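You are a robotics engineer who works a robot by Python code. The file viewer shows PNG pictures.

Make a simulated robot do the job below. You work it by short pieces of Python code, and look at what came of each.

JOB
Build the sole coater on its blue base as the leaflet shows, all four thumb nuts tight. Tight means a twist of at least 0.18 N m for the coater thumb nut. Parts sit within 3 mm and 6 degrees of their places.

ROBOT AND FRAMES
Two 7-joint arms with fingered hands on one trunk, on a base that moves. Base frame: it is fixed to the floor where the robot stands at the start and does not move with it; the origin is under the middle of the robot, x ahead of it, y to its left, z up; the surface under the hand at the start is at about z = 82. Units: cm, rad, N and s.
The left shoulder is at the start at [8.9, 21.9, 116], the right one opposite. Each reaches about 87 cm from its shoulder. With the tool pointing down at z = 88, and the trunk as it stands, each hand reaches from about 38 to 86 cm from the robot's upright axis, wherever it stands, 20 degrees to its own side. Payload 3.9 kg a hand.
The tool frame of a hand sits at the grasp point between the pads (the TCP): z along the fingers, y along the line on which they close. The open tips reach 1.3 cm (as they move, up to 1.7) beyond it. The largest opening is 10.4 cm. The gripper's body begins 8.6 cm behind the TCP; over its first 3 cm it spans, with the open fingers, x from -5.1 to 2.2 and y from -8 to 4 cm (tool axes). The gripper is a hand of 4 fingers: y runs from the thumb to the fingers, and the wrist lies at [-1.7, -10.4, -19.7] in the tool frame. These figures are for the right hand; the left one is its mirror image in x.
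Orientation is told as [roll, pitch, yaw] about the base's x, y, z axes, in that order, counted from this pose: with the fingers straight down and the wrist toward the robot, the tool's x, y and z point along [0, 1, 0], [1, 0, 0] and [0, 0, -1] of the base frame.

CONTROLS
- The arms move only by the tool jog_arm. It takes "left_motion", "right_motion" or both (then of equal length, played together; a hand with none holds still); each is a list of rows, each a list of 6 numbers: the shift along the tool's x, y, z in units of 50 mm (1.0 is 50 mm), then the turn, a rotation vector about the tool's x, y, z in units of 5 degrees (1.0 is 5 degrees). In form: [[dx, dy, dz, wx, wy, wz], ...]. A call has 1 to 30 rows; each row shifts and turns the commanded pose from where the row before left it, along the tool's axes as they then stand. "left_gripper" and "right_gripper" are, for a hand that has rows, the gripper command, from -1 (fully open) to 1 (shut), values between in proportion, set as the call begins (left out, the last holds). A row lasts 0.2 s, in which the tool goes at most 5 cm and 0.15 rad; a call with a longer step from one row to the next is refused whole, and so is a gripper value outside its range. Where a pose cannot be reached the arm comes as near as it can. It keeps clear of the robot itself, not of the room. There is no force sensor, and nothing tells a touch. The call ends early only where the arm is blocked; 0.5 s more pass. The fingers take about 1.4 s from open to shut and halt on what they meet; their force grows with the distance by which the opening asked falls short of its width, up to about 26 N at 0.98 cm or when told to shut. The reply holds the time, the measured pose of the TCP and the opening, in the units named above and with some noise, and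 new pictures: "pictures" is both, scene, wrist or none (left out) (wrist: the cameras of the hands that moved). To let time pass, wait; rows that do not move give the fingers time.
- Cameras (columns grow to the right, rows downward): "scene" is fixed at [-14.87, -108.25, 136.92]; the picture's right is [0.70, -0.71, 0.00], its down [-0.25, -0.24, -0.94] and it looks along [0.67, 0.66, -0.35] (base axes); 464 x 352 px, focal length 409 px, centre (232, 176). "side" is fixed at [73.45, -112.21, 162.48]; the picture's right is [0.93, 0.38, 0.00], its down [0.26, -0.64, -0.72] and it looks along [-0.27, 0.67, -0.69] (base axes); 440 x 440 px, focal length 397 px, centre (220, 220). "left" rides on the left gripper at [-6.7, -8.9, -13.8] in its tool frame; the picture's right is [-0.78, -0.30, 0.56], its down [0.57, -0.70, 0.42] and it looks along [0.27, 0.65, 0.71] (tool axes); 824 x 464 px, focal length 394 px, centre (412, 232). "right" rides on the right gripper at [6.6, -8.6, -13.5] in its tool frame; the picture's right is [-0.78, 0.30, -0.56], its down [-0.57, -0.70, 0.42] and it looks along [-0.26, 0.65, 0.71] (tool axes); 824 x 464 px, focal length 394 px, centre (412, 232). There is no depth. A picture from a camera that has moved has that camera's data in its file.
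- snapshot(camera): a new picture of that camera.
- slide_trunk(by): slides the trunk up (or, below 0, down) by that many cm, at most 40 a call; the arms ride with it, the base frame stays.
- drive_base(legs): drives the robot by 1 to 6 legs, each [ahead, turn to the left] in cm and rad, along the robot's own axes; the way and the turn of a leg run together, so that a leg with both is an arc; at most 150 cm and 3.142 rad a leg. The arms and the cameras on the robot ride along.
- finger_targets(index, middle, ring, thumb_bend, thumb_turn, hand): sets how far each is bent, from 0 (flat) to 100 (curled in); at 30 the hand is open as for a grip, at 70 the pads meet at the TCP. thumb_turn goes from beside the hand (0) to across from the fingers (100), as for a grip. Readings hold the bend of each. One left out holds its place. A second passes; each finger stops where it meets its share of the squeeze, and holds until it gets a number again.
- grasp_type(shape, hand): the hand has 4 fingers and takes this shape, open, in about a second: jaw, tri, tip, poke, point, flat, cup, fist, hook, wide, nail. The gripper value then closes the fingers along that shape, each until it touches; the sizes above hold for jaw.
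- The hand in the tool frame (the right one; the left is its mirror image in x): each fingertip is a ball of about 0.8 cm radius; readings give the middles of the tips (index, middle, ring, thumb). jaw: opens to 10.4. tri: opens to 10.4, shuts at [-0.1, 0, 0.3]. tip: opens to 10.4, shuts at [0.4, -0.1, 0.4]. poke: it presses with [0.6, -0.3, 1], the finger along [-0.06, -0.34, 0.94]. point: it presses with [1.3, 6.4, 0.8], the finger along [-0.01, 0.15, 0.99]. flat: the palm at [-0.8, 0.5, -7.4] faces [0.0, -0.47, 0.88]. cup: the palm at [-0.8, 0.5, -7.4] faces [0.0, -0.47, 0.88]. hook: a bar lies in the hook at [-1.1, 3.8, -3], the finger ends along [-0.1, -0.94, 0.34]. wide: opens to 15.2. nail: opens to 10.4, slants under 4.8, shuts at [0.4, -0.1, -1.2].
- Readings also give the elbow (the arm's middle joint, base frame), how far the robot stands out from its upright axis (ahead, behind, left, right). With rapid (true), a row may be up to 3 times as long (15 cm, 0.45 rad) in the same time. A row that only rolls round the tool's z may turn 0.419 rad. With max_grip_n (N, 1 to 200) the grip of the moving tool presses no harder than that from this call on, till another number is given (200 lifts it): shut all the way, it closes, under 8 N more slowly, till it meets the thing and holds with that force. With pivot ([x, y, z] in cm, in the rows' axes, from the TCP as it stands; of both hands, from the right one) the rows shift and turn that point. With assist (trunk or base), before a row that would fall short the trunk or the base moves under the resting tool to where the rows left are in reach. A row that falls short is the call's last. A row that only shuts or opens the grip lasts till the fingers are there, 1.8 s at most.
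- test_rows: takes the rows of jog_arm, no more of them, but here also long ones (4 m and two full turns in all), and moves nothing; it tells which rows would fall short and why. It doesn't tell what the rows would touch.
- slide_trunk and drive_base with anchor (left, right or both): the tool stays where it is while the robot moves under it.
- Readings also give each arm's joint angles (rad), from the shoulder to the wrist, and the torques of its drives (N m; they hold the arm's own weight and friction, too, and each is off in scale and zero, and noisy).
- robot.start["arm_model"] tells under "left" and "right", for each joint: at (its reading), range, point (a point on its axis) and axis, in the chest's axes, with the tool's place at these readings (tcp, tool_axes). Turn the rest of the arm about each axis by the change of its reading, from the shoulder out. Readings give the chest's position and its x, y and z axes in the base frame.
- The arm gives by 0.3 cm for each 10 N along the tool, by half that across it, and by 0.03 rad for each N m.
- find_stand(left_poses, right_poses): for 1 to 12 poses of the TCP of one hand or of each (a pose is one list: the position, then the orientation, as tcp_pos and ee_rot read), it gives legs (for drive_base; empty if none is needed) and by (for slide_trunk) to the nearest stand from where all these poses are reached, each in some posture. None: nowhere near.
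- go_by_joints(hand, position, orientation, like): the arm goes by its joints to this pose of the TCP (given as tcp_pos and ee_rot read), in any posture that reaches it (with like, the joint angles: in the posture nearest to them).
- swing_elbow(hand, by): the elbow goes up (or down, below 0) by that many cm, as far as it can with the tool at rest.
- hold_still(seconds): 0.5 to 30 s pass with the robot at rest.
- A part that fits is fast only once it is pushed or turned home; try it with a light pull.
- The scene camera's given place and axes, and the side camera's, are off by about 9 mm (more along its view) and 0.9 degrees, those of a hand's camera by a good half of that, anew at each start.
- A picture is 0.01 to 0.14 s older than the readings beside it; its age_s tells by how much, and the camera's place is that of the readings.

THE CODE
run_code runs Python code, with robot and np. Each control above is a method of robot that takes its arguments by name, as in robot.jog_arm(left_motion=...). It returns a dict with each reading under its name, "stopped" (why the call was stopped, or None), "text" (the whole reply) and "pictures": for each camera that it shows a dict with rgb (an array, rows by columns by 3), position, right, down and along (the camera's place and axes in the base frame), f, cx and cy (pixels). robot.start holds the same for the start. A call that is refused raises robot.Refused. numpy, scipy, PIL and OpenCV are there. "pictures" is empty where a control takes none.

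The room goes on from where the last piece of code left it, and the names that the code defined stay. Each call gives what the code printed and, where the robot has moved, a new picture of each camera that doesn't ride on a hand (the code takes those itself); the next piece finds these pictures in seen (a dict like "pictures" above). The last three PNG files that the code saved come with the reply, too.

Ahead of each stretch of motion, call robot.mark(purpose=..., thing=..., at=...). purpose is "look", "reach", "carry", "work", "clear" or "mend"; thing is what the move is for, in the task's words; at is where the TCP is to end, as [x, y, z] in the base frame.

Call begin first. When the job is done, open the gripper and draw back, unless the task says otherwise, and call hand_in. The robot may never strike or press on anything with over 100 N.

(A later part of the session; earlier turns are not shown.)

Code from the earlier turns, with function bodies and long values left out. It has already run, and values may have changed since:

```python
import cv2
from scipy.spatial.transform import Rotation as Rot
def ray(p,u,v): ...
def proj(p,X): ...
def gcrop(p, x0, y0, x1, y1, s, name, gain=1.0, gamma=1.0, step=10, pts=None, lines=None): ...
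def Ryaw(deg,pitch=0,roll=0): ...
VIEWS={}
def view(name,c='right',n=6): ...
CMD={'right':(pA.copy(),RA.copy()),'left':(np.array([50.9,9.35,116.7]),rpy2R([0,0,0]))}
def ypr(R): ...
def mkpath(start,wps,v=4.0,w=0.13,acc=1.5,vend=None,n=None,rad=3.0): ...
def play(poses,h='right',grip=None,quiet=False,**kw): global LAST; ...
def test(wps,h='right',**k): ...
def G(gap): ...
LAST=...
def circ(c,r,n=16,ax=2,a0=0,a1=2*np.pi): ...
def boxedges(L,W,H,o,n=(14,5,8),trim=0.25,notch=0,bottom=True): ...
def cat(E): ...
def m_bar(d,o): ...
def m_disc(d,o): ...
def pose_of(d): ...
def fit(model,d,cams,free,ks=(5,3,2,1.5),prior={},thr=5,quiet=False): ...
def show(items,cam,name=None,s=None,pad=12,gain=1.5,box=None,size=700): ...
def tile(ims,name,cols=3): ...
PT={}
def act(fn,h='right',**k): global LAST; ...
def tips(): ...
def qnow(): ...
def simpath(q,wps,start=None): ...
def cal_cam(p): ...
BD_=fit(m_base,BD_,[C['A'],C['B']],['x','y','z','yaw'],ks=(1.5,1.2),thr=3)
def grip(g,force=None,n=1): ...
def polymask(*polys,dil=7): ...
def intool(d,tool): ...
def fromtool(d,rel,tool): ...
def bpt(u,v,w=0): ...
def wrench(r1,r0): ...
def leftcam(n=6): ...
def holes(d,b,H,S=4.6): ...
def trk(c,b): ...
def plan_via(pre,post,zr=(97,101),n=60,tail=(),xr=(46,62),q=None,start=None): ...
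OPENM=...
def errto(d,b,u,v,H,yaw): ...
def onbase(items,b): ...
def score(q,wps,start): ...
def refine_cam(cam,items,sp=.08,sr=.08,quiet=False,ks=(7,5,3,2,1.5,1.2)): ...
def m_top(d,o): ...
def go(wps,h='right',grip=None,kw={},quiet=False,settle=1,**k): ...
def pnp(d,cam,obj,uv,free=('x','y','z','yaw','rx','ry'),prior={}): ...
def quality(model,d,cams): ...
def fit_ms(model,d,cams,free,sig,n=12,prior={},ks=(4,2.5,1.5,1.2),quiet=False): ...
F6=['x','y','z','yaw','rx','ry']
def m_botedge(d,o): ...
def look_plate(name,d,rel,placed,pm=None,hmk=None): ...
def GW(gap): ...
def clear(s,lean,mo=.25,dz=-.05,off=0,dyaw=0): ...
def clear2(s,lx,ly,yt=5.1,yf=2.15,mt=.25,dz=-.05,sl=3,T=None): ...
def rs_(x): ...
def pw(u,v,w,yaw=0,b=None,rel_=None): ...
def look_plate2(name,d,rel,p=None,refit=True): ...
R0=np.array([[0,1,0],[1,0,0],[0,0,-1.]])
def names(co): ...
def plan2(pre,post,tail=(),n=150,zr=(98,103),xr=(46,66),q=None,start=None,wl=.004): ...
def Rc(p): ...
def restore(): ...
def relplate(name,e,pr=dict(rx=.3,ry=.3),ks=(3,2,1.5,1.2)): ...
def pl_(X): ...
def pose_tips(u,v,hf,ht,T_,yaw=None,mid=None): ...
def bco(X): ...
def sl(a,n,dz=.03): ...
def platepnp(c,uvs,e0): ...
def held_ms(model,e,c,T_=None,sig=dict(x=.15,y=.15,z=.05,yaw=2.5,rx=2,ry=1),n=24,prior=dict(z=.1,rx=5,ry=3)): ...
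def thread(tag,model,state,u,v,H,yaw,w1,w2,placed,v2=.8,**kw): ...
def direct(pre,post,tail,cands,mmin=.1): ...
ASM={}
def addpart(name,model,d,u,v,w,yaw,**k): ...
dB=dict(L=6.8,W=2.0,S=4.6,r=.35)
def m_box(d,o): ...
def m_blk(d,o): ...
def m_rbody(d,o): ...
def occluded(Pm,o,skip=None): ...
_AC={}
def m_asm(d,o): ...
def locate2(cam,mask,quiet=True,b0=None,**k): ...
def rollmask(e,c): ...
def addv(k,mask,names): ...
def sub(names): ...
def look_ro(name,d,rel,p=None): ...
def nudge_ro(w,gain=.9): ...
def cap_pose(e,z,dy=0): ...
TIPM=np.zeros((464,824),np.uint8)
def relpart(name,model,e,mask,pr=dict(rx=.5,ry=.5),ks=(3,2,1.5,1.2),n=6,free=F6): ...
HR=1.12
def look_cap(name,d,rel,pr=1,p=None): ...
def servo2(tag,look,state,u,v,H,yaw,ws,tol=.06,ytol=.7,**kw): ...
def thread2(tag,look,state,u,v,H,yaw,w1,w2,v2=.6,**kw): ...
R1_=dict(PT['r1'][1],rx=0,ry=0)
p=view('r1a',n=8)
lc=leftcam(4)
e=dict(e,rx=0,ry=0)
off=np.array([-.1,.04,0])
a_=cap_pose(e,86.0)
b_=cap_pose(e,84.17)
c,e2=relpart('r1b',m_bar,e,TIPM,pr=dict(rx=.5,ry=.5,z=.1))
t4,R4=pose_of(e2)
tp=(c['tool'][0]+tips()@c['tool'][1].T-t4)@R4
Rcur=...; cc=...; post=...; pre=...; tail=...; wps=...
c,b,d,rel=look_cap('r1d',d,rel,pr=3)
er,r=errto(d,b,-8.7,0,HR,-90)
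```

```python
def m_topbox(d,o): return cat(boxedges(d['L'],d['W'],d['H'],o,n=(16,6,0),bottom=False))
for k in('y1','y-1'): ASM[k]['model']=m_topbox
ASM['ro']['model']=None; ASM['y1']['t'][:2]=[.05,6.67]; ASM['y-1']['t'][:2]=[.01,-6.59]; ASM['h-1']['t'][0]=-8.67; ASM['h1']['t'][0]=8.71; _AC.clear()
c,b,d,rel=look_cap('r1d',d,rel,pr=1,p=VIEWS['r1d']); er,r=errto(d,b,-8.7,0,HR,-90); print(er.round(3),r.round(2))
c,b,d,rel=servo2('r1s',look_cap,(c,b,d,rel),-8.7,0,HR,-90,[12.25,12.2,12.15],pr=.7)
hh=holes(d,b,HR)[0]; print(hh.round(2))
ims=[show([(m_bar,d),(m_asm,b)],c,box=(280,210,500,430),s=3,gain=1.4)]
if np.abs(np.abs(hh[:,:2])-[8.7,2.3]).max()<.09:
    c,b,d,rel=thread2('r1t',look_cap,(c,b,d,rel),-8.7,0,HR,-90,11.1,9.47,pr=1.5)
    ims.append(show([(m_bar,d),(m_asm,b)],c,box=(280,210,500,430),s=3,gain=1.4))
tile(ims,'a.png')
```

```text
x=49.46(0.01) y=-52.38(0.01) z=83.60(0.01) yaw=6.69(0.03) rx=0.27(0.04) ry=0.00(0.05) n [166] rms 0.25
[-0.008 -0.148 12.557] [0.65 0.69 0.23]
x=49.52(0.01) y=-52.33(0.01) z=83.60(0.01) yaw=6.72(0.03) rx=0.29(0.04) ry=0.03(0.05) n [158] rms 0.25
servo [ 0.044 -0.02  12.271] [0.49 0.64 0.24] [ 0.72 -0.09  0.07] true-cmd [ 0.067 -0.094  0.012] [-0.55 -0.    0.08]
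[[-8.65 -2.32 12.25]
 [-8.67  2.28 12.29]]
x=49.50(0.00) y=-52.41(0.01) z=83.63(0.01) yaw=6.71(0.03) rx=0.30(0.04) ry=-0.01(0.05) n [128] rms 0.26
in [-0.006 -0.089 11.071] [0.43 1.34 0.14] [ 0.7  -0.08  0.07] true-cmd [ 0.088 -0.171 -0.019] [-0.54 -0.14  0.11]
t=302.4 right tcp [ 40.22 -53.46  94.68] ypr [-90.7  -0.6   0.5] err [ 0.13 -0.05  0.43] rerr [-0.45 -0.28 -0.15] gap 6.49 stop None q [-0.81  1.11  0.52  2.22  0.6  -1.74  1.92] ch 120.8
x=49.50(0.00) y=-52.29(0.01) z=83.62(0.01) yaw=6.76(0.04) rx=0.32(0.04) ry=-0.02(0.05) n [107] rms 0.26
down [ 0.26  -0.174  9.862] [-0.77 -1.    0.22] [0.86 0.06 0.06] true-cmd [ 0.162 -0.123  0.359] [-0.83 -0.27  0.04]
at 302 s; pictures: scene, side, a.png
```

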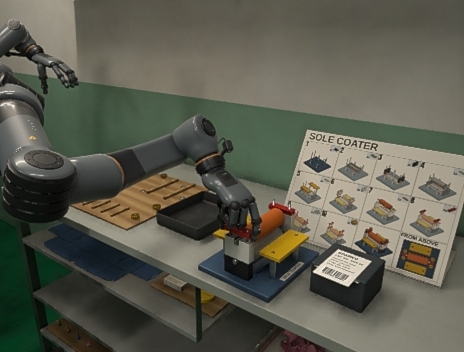

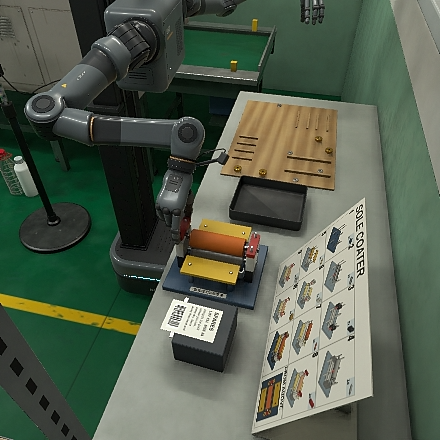

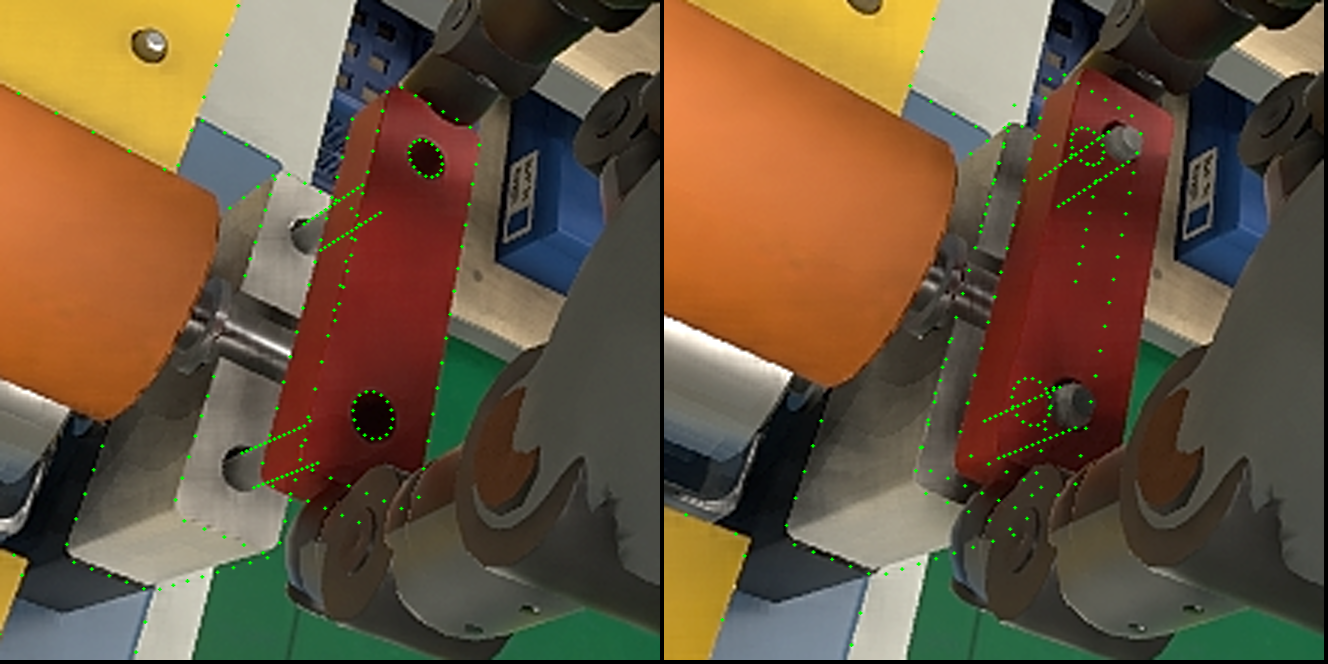

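```python
c['mask']=TIPM
d1=fit_ms(m_bar,dict(d,z=d['z']+.6,x=d['x']-.26),[c],F6,dict(x=.1,y=.1,z=.2,yaw=.5,rx=3,ry=1),n=16,prior=dict(z=.3,ry=2)); print(errto(d1,b,-8.7,0,HR,-90))
ims=[show([(m_bar,d1)],c,box=(280,210,500,430),s=3,gain=1.4)]
robot.mark(purpose='clear',thing='second red cap',at=(CMD['right'][0]+[0,0,6]).tolist())
grip(G(7.6)); p=view('r1r',n=6); c=cal_cam(p)
ims.append(gcrop(c,280,210,500,430,3,None,1.4,.85,20)); tile(ims,'a.png')
```

```text
q [3.45, 3.45, 3.45, 3.45, 3.45]
x=40.87(0.03) y=-53.37(0.04) z=95.25(0.06) yaw=-81.27(0.34) rx=-0.14(0.56) ry=-3.48(0.72) n [45] rms 0.23
(array([ 0.009, -0.064, 10.516]), array([-3.797,  0.107,  1.968]))
t=303.9 right tcp [ 40.36 -53.37  94.18] ypr [-90.6  -0.4   0.3] err [ 0.27  0.04 -0.07] rerr [-0.28 -0.05 -0.09] gap 7.5 stop None q [-0.81  1.11  0.52  2.22  0.6  -1.74  1.92] ch 120.72
 tips [[1.04, 4.47, 0.44], [-1.15, -0.34, -4.68], [-3.01, -0.73, -5.47], [-0.11, -4.73, 0.32]] [41.0, 94.0, 95.0, 42.0, 99.0]
at 304 s; pictures: scene, side, a.png
```

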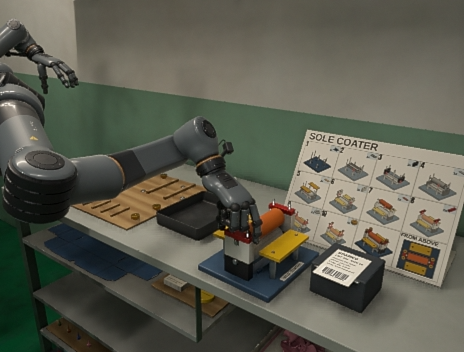

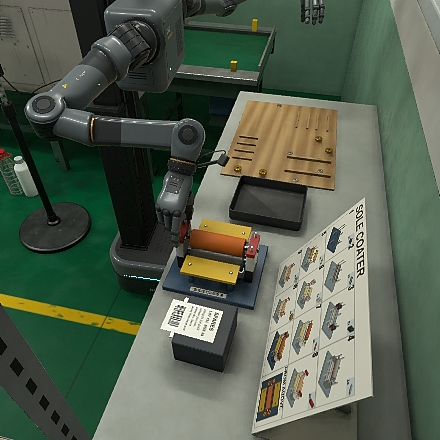

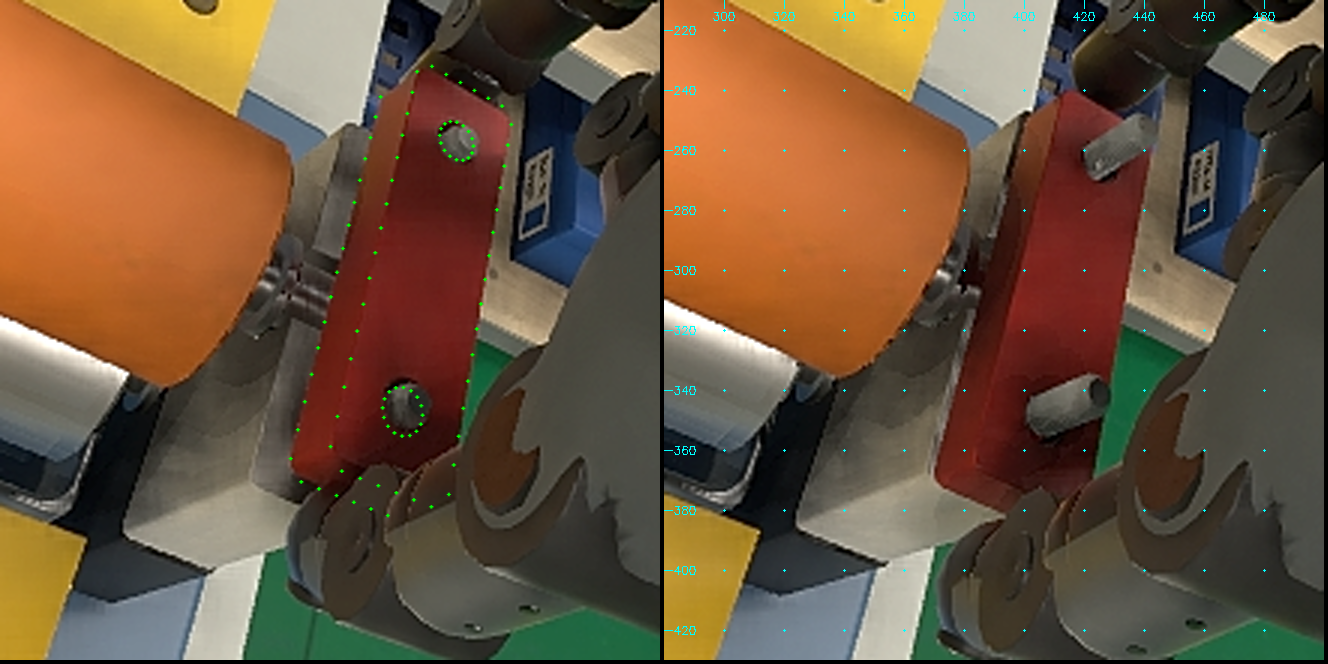

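```python
addpart('c-1',m_topbox,dict(dB,H=1.12),-8.7,0,10.52,90,box=1); ASM['c1']['model']=m_topbox; _AC.clear()
W1=PT['w1'][1]
def w_pose(W,z,yaw,mid=(.4,-.1,0),pit=0):
    R=Ryaw(yaw,pit); return np.array([W['x'],W['y'],z])-R@np.array(mid,float)*[1,1,0],R
cc,Rcur=CMD['right']; pre=[(cc+[0,0,5.5],Rcur,2.2)]; post=[w_pose(W1,88.5,5)]; tail=[w_pose(W1,83.2,5)]
wps=direct(pre,post,tail,[(np.array([x,-28,97.5]),Ryaw(y)) for x in(50,54,58,62) for y in(-40,-25,-55)],mmin=.1); test(wps+tail)
robot.mark(purpose='reach',thing='first washer',at=tail[0][0].tolist())
go(wps,v=4.5,kw=dict(max_grip_n=5))
act('grasp_type',shape='nail',hand='right'); print(tips().tolist(),LAST['right_bend'],LAST['right_finger_gap'])
p=view('w1a',n=8); c=cal_cam(p); lc=leftcam(4); c['mask']=polymask(OPENM)
e=fit(m_disc,W1,[c,lc],['x','y','z'],ks=(4,2.5,1.5,1.2))
show([(m_disc,e)],c,'a.png',box=(200,100,620,464),s=3,gain=1.3)
```

```text
[ 50.  -28.   97.5] -40.0 marg 0.03 err 0.642 q2 2.54 q6 -0.58
[ 50.  -28.   97.5] -25.0 marg 0.03 err 0.000 q2 1.27 q6 -1.43
[ 50.  -28.   97.5] -55.0 marg 0.03 err 0.000 q2 1.70 q6 -1.36
[ 54.  -28.   97.5] -40.0 marg 0.12 err 0.000 q2 1.77 q6 -1.38
every row is in reach
right fingertips at the last pose, as now bent (base frame): [[58.4, 5.4, 82.7], [53.9, 2.8, 87.8], [53.7, 0.9, 88.6], [49.4, 3.4, 82.8]]
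t=308.4 right tcp [54.31  3.97 88.41] ypr [ 5.  -0.1 -0.1] err [ 0.32 -0.07 -0.09] rerr [-0.05 -0.06 -0.02] gap 7.5 stop None q [ 0.71  0.79 -1.11  2.06  0.33 -1.49  1.45] ch 120.81
[[1.19, 5.77, 0.27], [-1.05, -0.3, -4.61], [-3.0, -0.73, -5.4], [0.0, -6.01, 0.13]] [32.0, 93.0, 95.0, 36.0, 98.0] 9.16
x=53.90(0.02) y=4.43(0.01) z=83.19(0.03) n [41, 44] rms 0.25
at 310 s; pictures: scene, side, a.png
```

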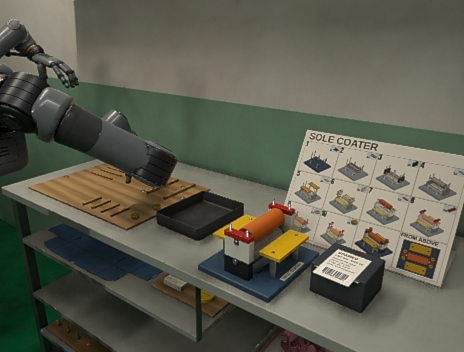

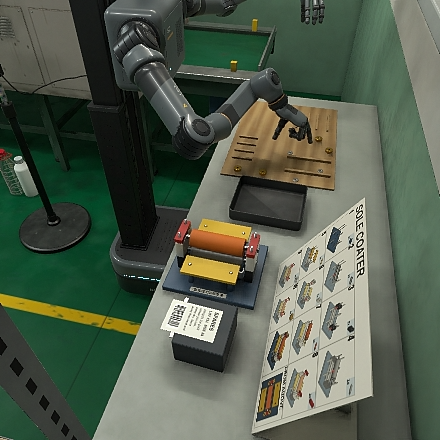

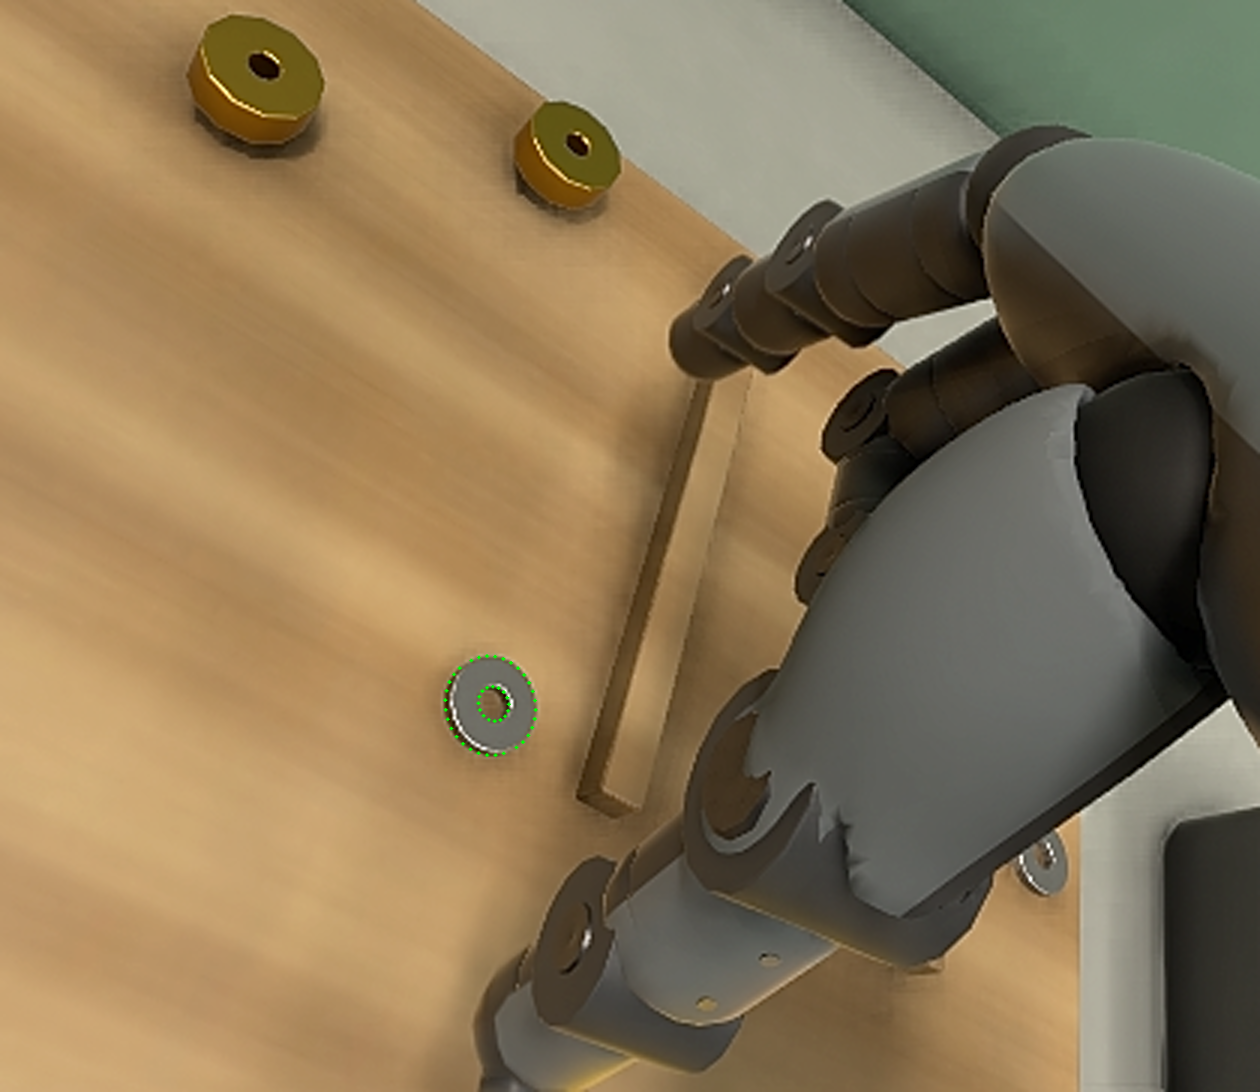

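```python
W=e; off=np.array([-.25,.05,0]); a_=w_pose(W,85.3,5)
po=mkpath(CMD['right'],[(a_[0]+off,a_[1])],v=.6); play(po+[po[-1]]*2,grip=G(2.8)); T_=tips(); print(T_.tolist(),LAST['right_bend'])
p=view('w1b',n=8); c=cal_cam(p); tp=c['tool'][0]+T_@c['tool'][1].T
gcrop(c,330,200,520,440,4,'a.png',1.6,.85,20,pts=proj(c,tp[[0,3]]))
```

```text
t=313.8 right tcp [54.11  4.07 85.11] ypr [ 5.  -0.1 -0.2] err [ 0.33 -0.02 -0.19] rerr [-0.17 -0.07 -0.02] gap 2.85 stop None q [ 0.67  0.77 -1.15  2.    0.27 -1.43  1.47] ch 120.81
[[0.9, 2.02, -1.2], [-1.05, -0.43, -4.58], [-3.0, -0.73, -5.4], [0.17, -2.28, -1.23]] [71.0, 93.0, 95.0, 50.0, 100.0]
at 314 s; pictures: scene, side, a.png
```

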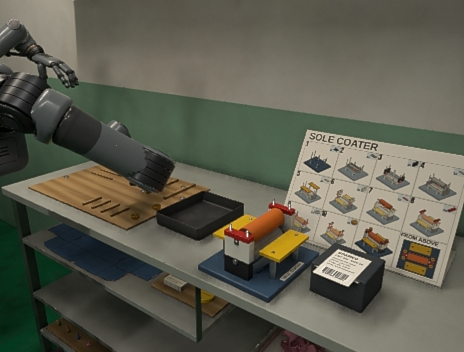

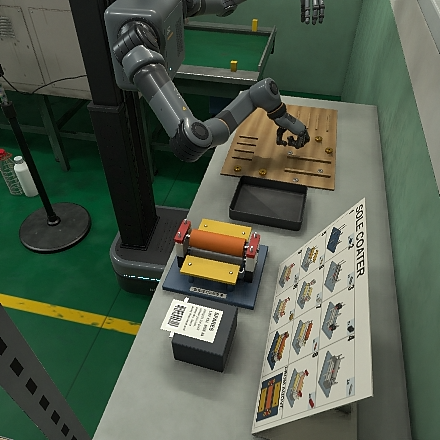

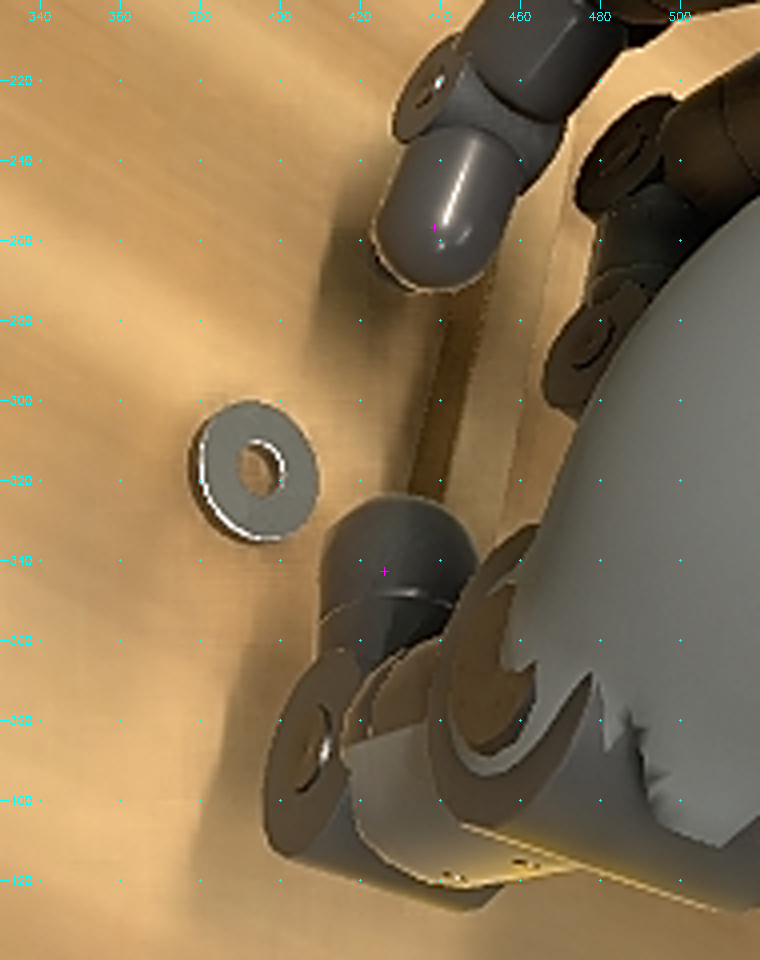

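```python
NM=np.zeros((464,824),np.uint8); cv2.fillPoly(NM,[np.array([(393,410),(398,370),(408,335),(425,320),(460,320),(460,285),(420,270),(420,220),(470,150),(824,130),(824,464),(450,464)])],1)
c['mask']=NM; lc=leftcam(4)
e=fit(m_disc,W,[c],['x','y','z'],ks=(4,2.5,1.5,1.2),prior=dict(z=.1)); X=np.array([e['x'],e['y'],e['z']]); t,R=c['tool']; l=R.T@(X-t); print(l.round(2))
cc,Rcur=CMD['right']; r_a=LAST
tg=cc+Rcur@(l-[.42,-.12,-.2-.17])+[0,0,-.15]; print(tg)
go([(tg+[0,0,.6],Rcur,.8),(tg,Rcur,.3)]); T_=tips(); print(T_.tolist(),LAST['right_bend']); print(wrench(LAST,r_a)[0].round(1))
p=view('w1c',n=6); c=cal_cam(p); c['mask']=NM; tp=c['tool'][0]+T_@c['tool'][1].T
e=fit(m_disc,e,[c],['x','y','z'],ks=(4,2.5,1.5,1.2),prior=dict(z=.1)); X=np.array([e['x'],e['y'],e['z']]); t,R=c['tool']; print((R.T@(X-t)).round(2))
show([(m_disc,e)],c,'a.png',box=(350,220,500,400),s=5,gain=1.6)
```

```text
x=53.73(0.04) y=4.57(0.03) z=83.26(0.07) n [45] rms 0.23
[ 0.54 -0.23  1.93]
[53.659  4.197 82.851]
t=315.1 right tcp [53.71  4.11 82.83] ypr [ 4.7 -0.1 -0.1] err [ 0.05 -0.09 -0.02] rerr [-0.05 -0.06 -0.3 ] gap 2.85 stop None q [ 0.66  0.75 -1.19  1.96  0.23 -1.39  1.49] ch 120.81
[[0.91, 2.04, -1.21], [-1.05, -0.43, -4.58], [-3.0, -0.73, -5.4], [0.17, -2.28, -1.23]] [71.0, 93.0, 95.0, 50.0, 100.0]
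[ 3.8  4.8 -1.9 -1.   0.4 -0.4]
x=53.63(0.04) y=4.58(0.02) z=83.33(0.05) n [44] rms 0.16
[ 0.45 -0.08 -0.52]
at 315 s; pictures: scene, side, a.png
```

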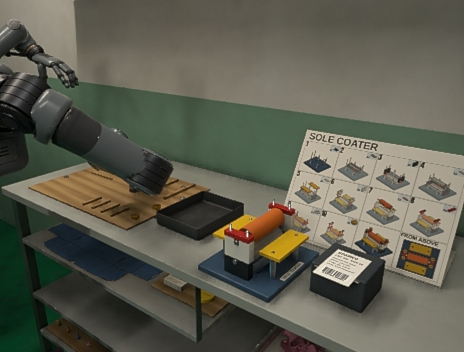

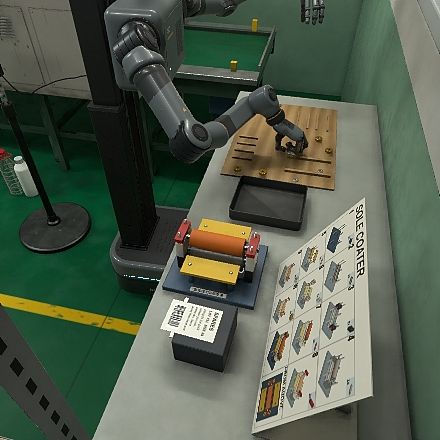

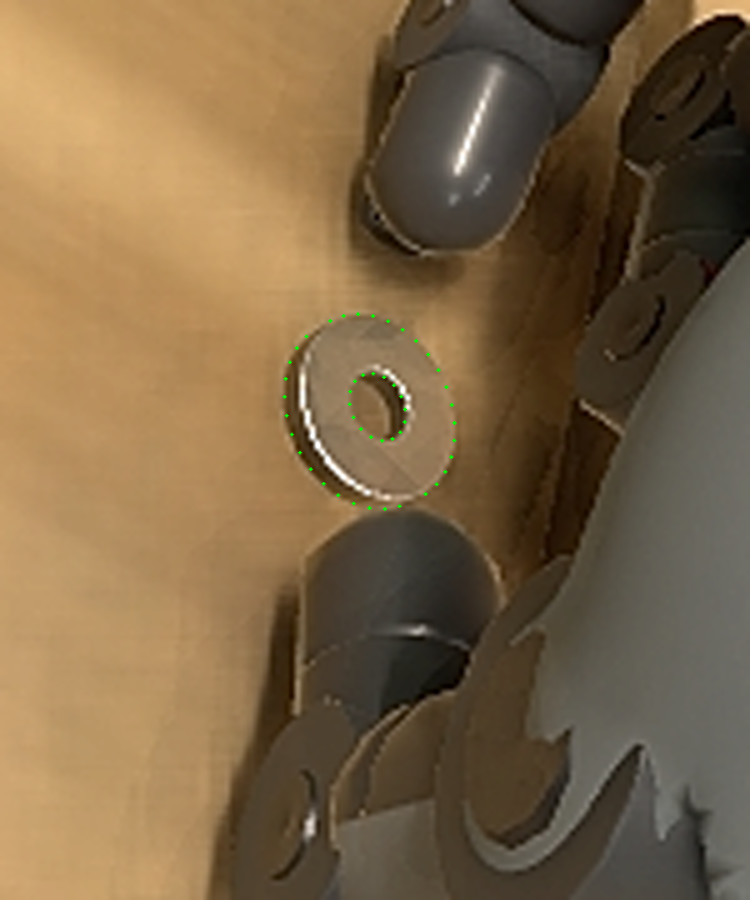

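```python
cc,Rcur=CMD['right']; r_a=LAST
go([(cc+Rcur@[-.05,.1,0]+[0,0,-.3],Rcur)],v=.3); T_=tips(); print(T_.tolist(),LAST['right_bend']); print(wrench(LAST,r_a)[0].round(1))
p=view('w1d',n=6); c=cal_cam(p); c['mask']=NM
cs3=[]
for k in('w1a','w1b','w1c','w1d'):
    cv_=cal_cam(VIEWS[k]); cv_['mask']=NM if k!='w1a' else None; cs3.append(cv_)
for cv_ in cs3: 
    e1=fit(m_disc,dict(e,z=83.1,x=e['x']+.12,y=e['y']-.1),[cv_],['x','y','R','r','H'],ks=(4,2.5,1.5,1.2)); t,R=cv_['tool']; print((R.T@(np.array([e1['x'],e1['y'],83.1])-t)).round(2))
show([(m_disc,e1)],c,'a.png',box=(350,220,500,400),s=5,gain=1.6)
```

```text
t=315.9 right tcp [53.77  4.17 82.52] ypr [4.9 0.  0. ] err [ 0.01  0.01 -0.03] rerr [ 0.    0.   -0.13] gap 2.85 stop None q [ 0.66  0.75 -1.19  1.95  0.22 -1.38  1.49] ch 120.81
[[0.91, 2.04, -1.21], [-1.05, -0.43, -4.58], [-3.0, -0.73, -5.4], [0.17, -2.28, -1.23]] [71.0, 93.0, 95.0, 50.0, 100.0]
[-2.5 -4.4  3.1  0.8  0.1  0.4]
x=53.95(0.01) y=4.40(0.01) R=0.91(0.01) r=0.33(0.01) H=-0.00(0.03) n [48] rms 0.16
[ 0.45 -0.27  5.21]
x=53.84(0.01) y=4.49(0.01) R=0.90(0.01) r=0.31(0.01) H=0.03(0.03) n [48] rms 0.18
[ 0.46 -0.13  2.09]
x=53.82(0.01) y=4.46(0.01) R=0.91(0.01) r=0.32(0.01) H=0.00(0.02) n [45] rms 0.14
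[ 0.32  0.09 -0.29]
x=53.77(0.01) y=4.47(0.01) R=0.90(0.01) r=0.32(0.01) H=0.02(0.02) n [45] rms 0.12
[ 0.33 -0.02 -0.61]
at 316 s; pictures: scene, side, a.png
```

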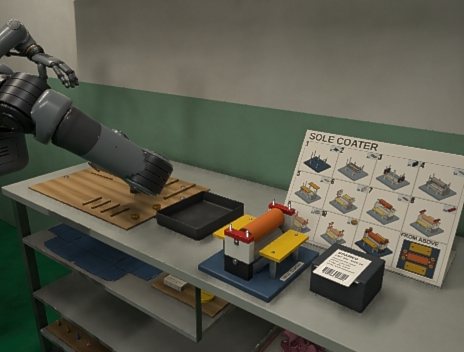

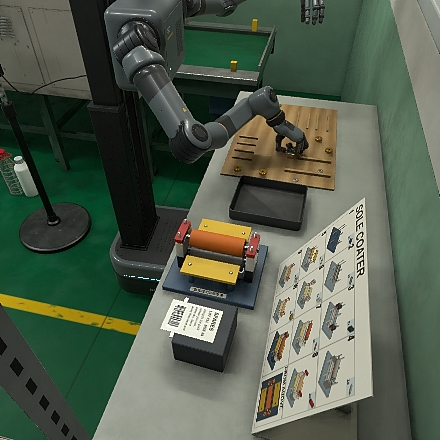

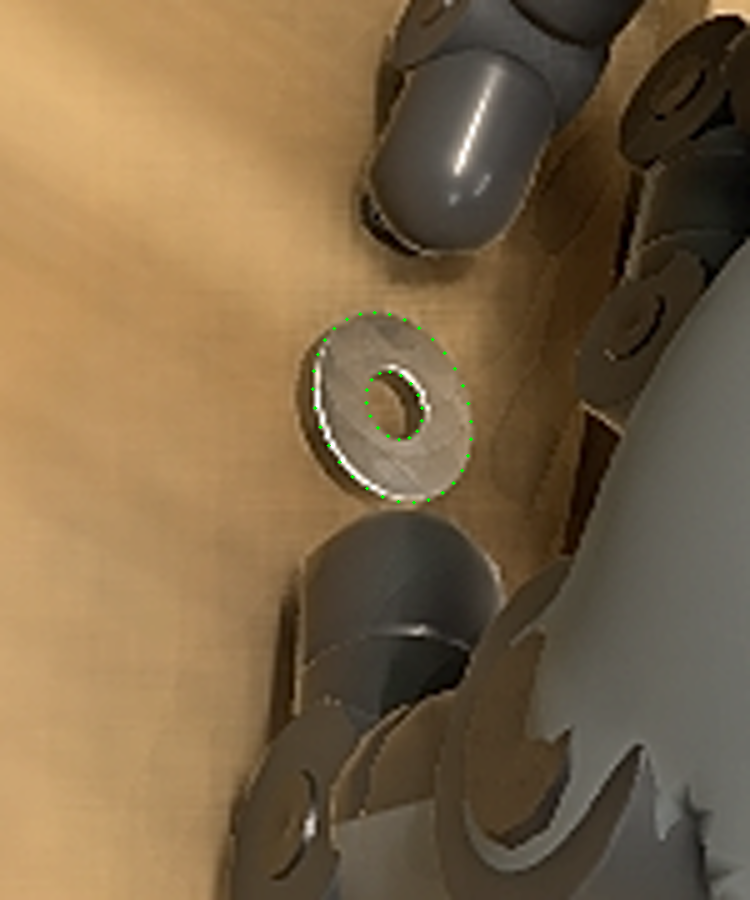

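```python
cc,Rcur=CMD['right']; r_a=LAST
go([(cc+Rcur@[-.07,.08,0]+[0,0,-.25],Rcur)],v=.3); T_=tips(); print(T_.tolist(),LAST['right_bend']); print(wrench(LAST,r_a))
def m_wtop(d,o): return cat([(*circ((0,0,0),d['R'],32),True),(*circ((0,0,0),d['r'],16),True)])
p=view('w1e',n=6); c=cal_cam(p); c['mask']=NM
e1=fit(m_wtop,dict(e1,R=.9,r=.32),[c],['x','y','R','r'],ks=(4,2.5,1.5,1.2)); t,R=c['tool']; print((R.T@(np.array([e1['x'],e1['y'],83.1])-t)).round(2))
show([(m_wtop,e1)],c,'a.png',box=(350,220,500,400),s=5,gain=1.6)
```

```text
t=316.5 right tcp [53.97  4.12 82.36] ypr [ 4.9 -0.1  0. ] err [0.12 0.03 0.06] rerr [ 0.01 -0.11 -0.13] gap 2.85 stop None q [ 0.65  0.75 -1.19  1.94  0.22 -1.37  1.49] ch 120.81
[[0.91, 2.04, -1.21], [-1.05, -0.43, -4.58], [-3.0, -0.73, -5.4], [0.08, -2.32, -1.45]] [71.0, 93.0, 95.0, 50.0, 100.0]
(array([-0.178,  1.136,  0.853, -0.154, -0.237, -0.013]), array([-0.62,  0.55, -0.37, -0.46,  0.35, -0.14,  0.05]))
x=53.88(0.00) y=4.48(0.00) R=0.91(0.00) r=0.32(0.01) n [47] rms 0.16
[ 0.37 -0.04 -0.73]
at 316 s; pictures: scene, side, a.png
```

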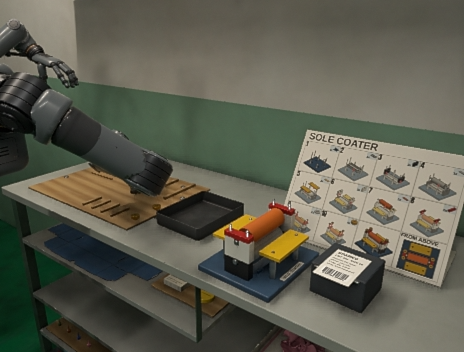

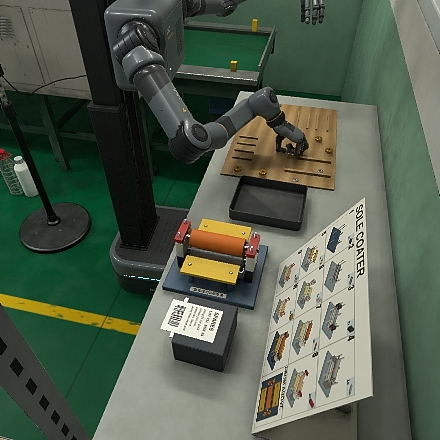

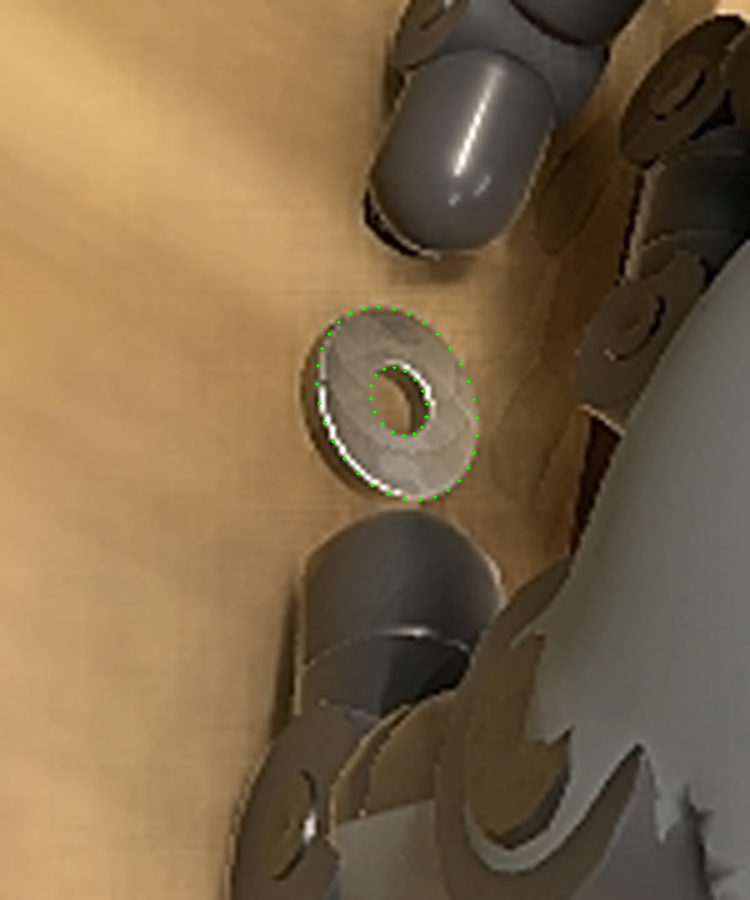

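```python
cc,Rcur=CMD['right']; tg=(cc+[0,0,-.08],Rcur)
play([tg]*9,grip=1,max_grip_n=5); print(tips().tolist(),LAST['right_bend'])
p=view('w1f',n=4); ims=[gcrop(cal_cam(p),370,240,490,380,6,None,1.7,.85,20)]
robot.mark(purpose='carry',thing='first washer',at=bpt(8.7,-2.3,10.7).tolist())
go([(tg[0]+[0,0,2.4],Rcur)],v=.8); print(tips().tolist(),LAST['right_bend'])
p=view('w1g',n=8); c=cal_cam(p); ims.append(gcrop(c,370,240,490,380,6,None,1.7,.85,20)); tile(ims,'a.png')
```

```text
t=318.5 right tcp [53.99  4.12 82.37] ypr [ 4.8 -0.1 -0. ] err [0.14 0.03 0.15] rerr [ 0.01 -0.11 -0.19] gap 1.2 stop None q [ 0.66  0.75 -1.19  1.94  0.22 -1.37  1.49] ch 120.81
[[0.8, 1.14, -1.2], [-1.08, -0.28, -5.3], [-2.93, -0.66, -6.05], [0.06, -1.71, -1.37]] [74.0, 98.0, 100.0, 50.0, 100.0]
t=319.6 right tcp [53.91  4.01 84.54] ypr [ 4.8  0.  -0.1] err [ 0.06 -0.08 -0.08] rerr [-0.11 -0.01 -0.19] gap 1.07 stop None q [ 0.67  0.76 -1.16  1.99  0.26 -1.41  1.47] ch 120.81
[[0.77, 0.97, -1.18], [-1.1, -0.16, -5.63], [-2.95, -0.56, -6.26], [0.06, -1.71, -1.37]] [74.0, 100.0, 100.0, 50.0, 100.0]
at 320 s; pictures: scene, side, a.png
```

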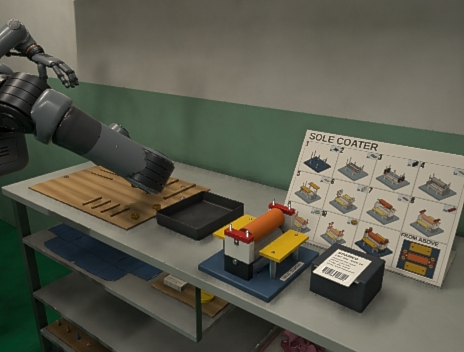

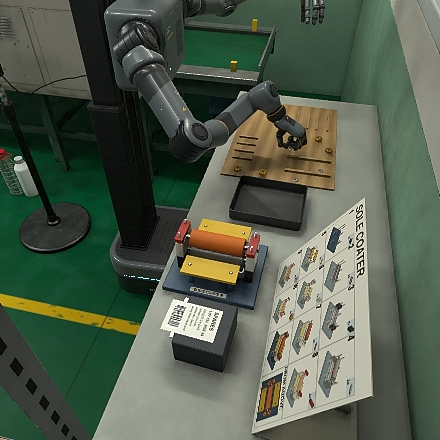

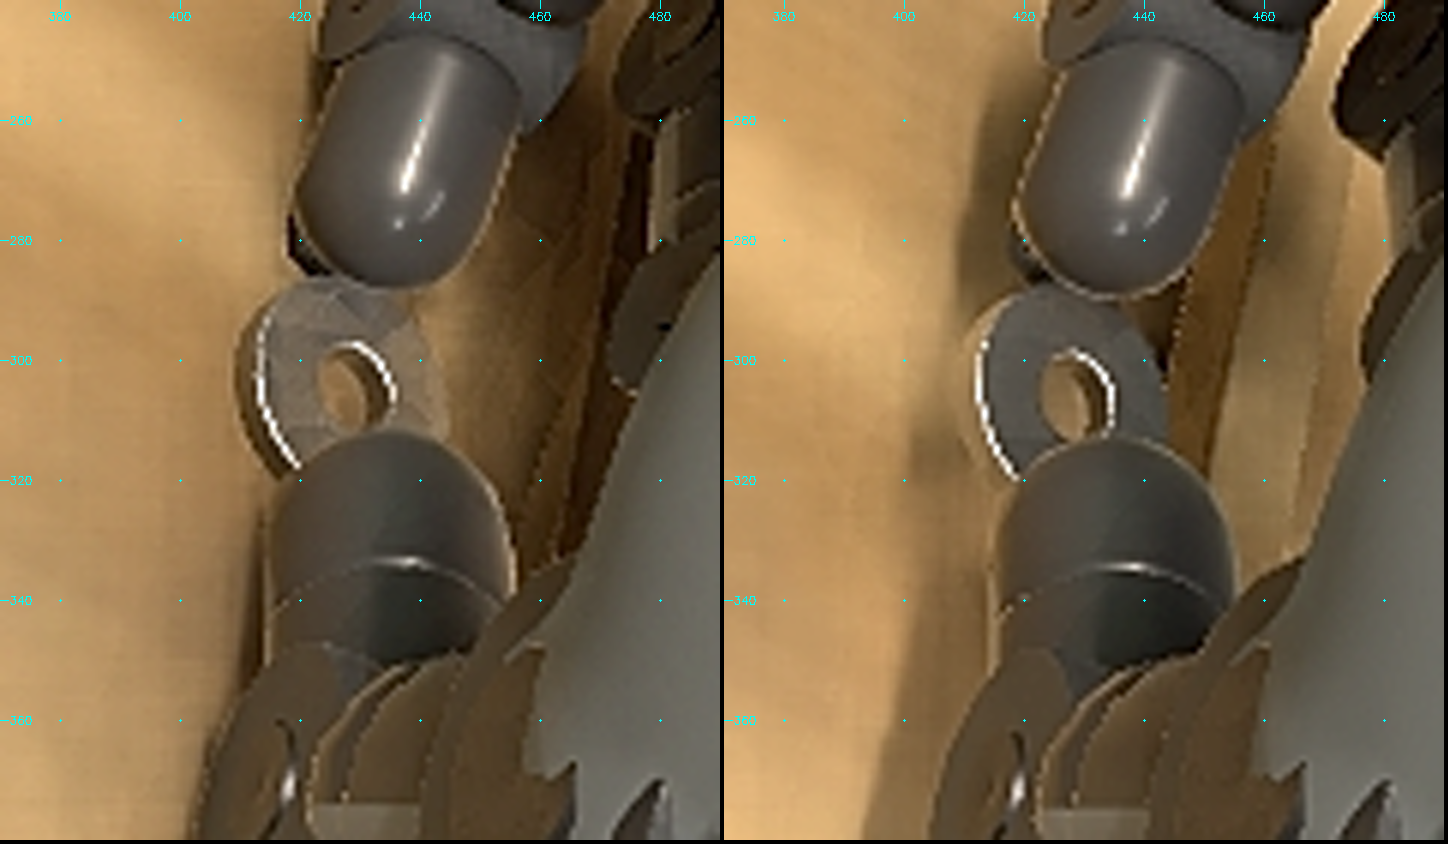

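```python
WM=np.zeros((464,824),np.uint8); cv2.circle(WM,(436,332),23,1,-1); cv2.circle(WM,(435,273),19,1,-1); cv2.fillPoly(WM,[np.array([(415,270),(418,288),(430,290),(440,270)])],1)
def wfit(c,l0,zfix=True,free=('x','y'),R=.9,tilt=(0,0)):
    c['mask']=WM; t,Rt=c['tool']; d0=fromtool(dict(R=R,r=.32,H=.18),(np.array(l0,float),R0.T@Rot.from_euler('xy',tilt,degrees=True).as_matrix()),c['tool'])
    d1=fit(m_wtop,d0,[c],list(free),ks=(3,2,1.5,1.2)); return d1,Rt.T@(pose_of(d1)[0]-t)
for k in('w1f','w1g'):
    cv_=cal_cam(VIEWS[k])
    for z_ in(-.5,-.7):
        d1,l=wfit(cv_,[.4,-.35,z_],free=('x','y','R','r')); print(k,l.round(2))
d1,l=wfit(c,[.45,-.4,-.6],free=('x','y','z','rx','ry')); print(l.round(2))
lc=leftcam(10); X=pose_of(d1)[0]; uu=proj(lc,X); tp=c['tool'][0]+tips()@c['tool'][1].T
o_=c['position']; dr=(X-o_)/abs((X-o_)[2])
ims=[show([(m_wtop,d1)],c,box=(390,270,470,340),s=9,gain=1.5),gcrop(lc,uu[0]-30,uu[1]-25,uu[0]+30,uu[1]+25,13,None,1.5,.9,10,pts=proj(lc,tp[[0,3]]),lines=[proj(lc,np.array([X-dr*.5,X+dr*.5]))])]
tile(ims,'a.png')
```

```text
x=53.60(0.01) y=4.51(0.02) R=0.84(0.02) r=0.40(0.02) n [19] rms 0.19
w1f [ 0.43 -0.34 -0.5 ]
x=53.69(0.01) y=4.40(0.01) R=0.92(0.01) r=0.32(0.01) n [27] rms 0.16
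w1f [ 0.31 -0.26 -0.7 ]
x=53.65(0.01) y=4.20(0.01) R=0.94(0.01) r=0.31(0.01) n [23] rms 0.27
w1g [ 0.22 -0.2  -0.5 ]
x=53.50(0.01) y=4.27(0.01) R=0.87(0.01) r=0.31(0.01) n [27] rms 0.28
w1g [ 0.3  -0.34 -0.7 ]
x=54.08(0.25) y=4.00(0.14) z=84.25(0.33) rx=2.84(1.72) ry=8.88(2.10) n [16] rms 0.23
[-0.01  0.21  0.2 ]
at 320 s; pictures: a.png
```

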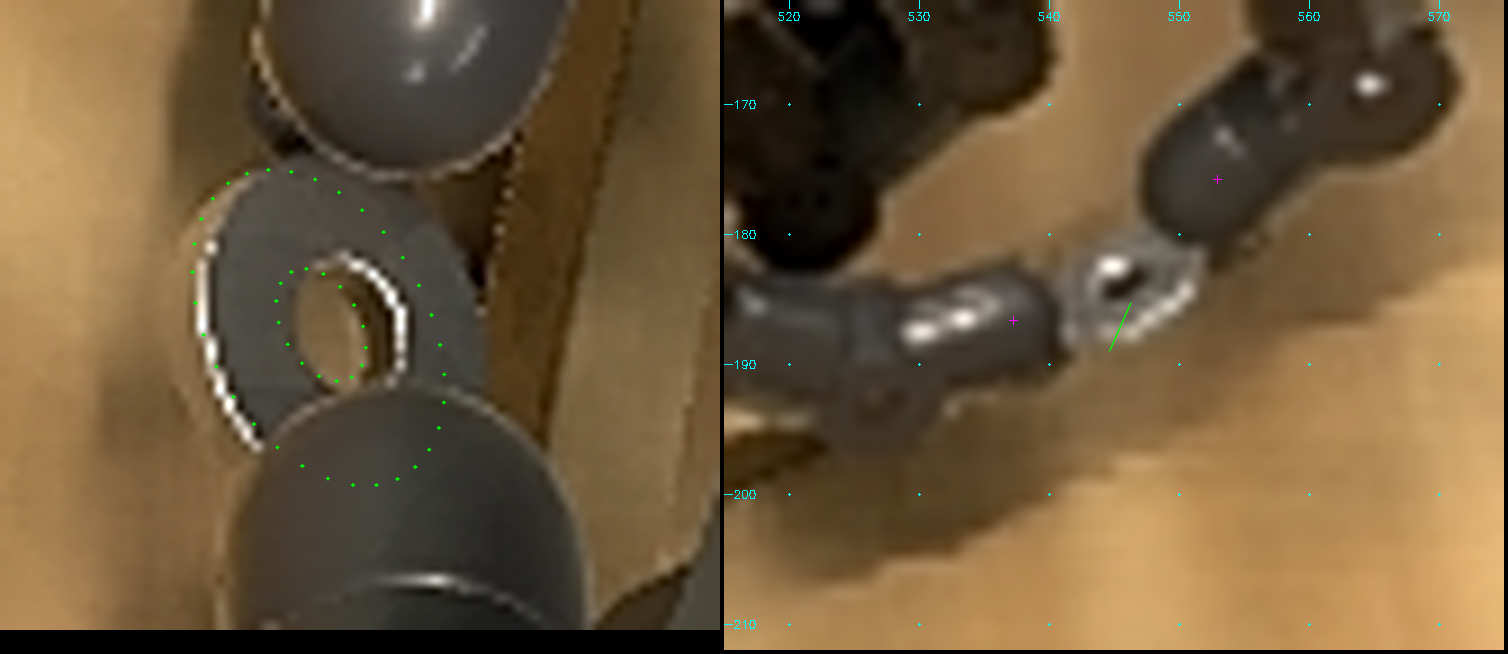

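```python
def m_wash(d,o):
    Pc,Tc=circ((0,0,0),d['R'],40); Pb,Tb=circ((0,0,-d['H']),d['R'],40); f=((o-Pb)*(Pb*[1,1,0])).sum(1)>0
    Ph,Th=circ((0,0,0),d['r'],20); Pg,Tg=circ((0,0,-d['H']),d['r'],20); g=((o-Pg)*(Pg*[1,1,0])).sum(1)<-3
    return cat([(Pc,Tc,True),(Pb,Tb,f),(Ph,Th,True),(Pg,Tg,g)])
def inhand_px(c,uv,z):
    t,R=c['tool']; o_,dr=ray(c,*uv); o_=R.T@(o_-t); dr=R.T@dr; return o_+dr*(z-o_[2])/dr[2]
for z_ in(-.5,-.6,-.7,-.8,-.9):
    l=inhand_px(c,(428.6,306.1),z_); print(l.round(2),proj(lc,c['tool'][0]+c['tool'][1]@l).round(1))
l=inhand_px(c,(428.6,306.1),-.7); dW=dict(R=.9,r=.32,H=.17)
rel=(l,CMD['right'][1].T@Rot.from_euler('z',0).as_matrix()); d=fromtool(dW,rel,c['tool'])
show([(m_wash,d)],c,'a.png',box=(395,275,465,335),s=12,gain=1.5)
def wtool(u,v,w,yaw,b=None):
    b=BD_ if b is None else b; t,R=pose_of(b); Rt=Ryaw(yaw); return t+R@[u,v,w]-Rt@rel[0],Rt
cc,Rcur=CMD['right']; end=wtool(8.7,-2.3,11.88+.17+1.2,7); pre=[(cc+[0,0,4],Rcur,2)]; post=[(end[0]+[0,2,2.2],end[1]),end+(2,)]; tail=[wtool(8.7,-2.3,11,7)]
wps=direct(pre,post,tail,[(np.array([x,-25,96.]),Ryaw(y)) for x in(56,58,61) for y in(6,15)],mmin=.1); test(wps+tail)
```

```text
[ 0.21 -0.19 -0.5 ] [546.  184.2]
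[ 0.26 -0.26 -0.6 ] [546.2 183.8]
[ 0.31 -0.32 -0.7 ] [546.4 183.4]
[ 0.37 -0.39 -0.8 ] [546.5 183. ]
[ 0.42 -0.46 -0.9 ] [546.7 182.6]
[ 56. -25.  96.] 6.0 marg 0.03 err 0.000 q2 2.54 q6 0.52
[ 56. -25.  96.] 15.0 marg 0.17 err 0.000 q2 2.22 q6 -0.21
[ 58. -25.  96.] 6.0 marg 0.22 err 0.000 q2 2.19 q6 -0.25
[ 58. -25.  96.] 15.0 marg 0.22 err 0.000 q2 2.14 q6 -0.30
[ 61. -25.  96.] 6.0 marg 0.28 err 0.000 q2 2.11 q6 -0.33
[ 61. -25.  96.] 15.0 marg 0.28 err 0.000 q2 2.09 q6 -0.36
Traceback (most recent call last):
  File "code192", line 15, in <module>
    wps=direct(pre,post,tail,[(np.array([x,-25,96.]),Ryaw(y)) for x in(56,58,61) for y in(6,15)],mmin=.1); test(wps+tail)
                                                                                                                ~~~^~~~~
TypeError: unsupported operand type(s) for +: 'NoneType' and 'list'
at 320 s; pictures: a.png
```

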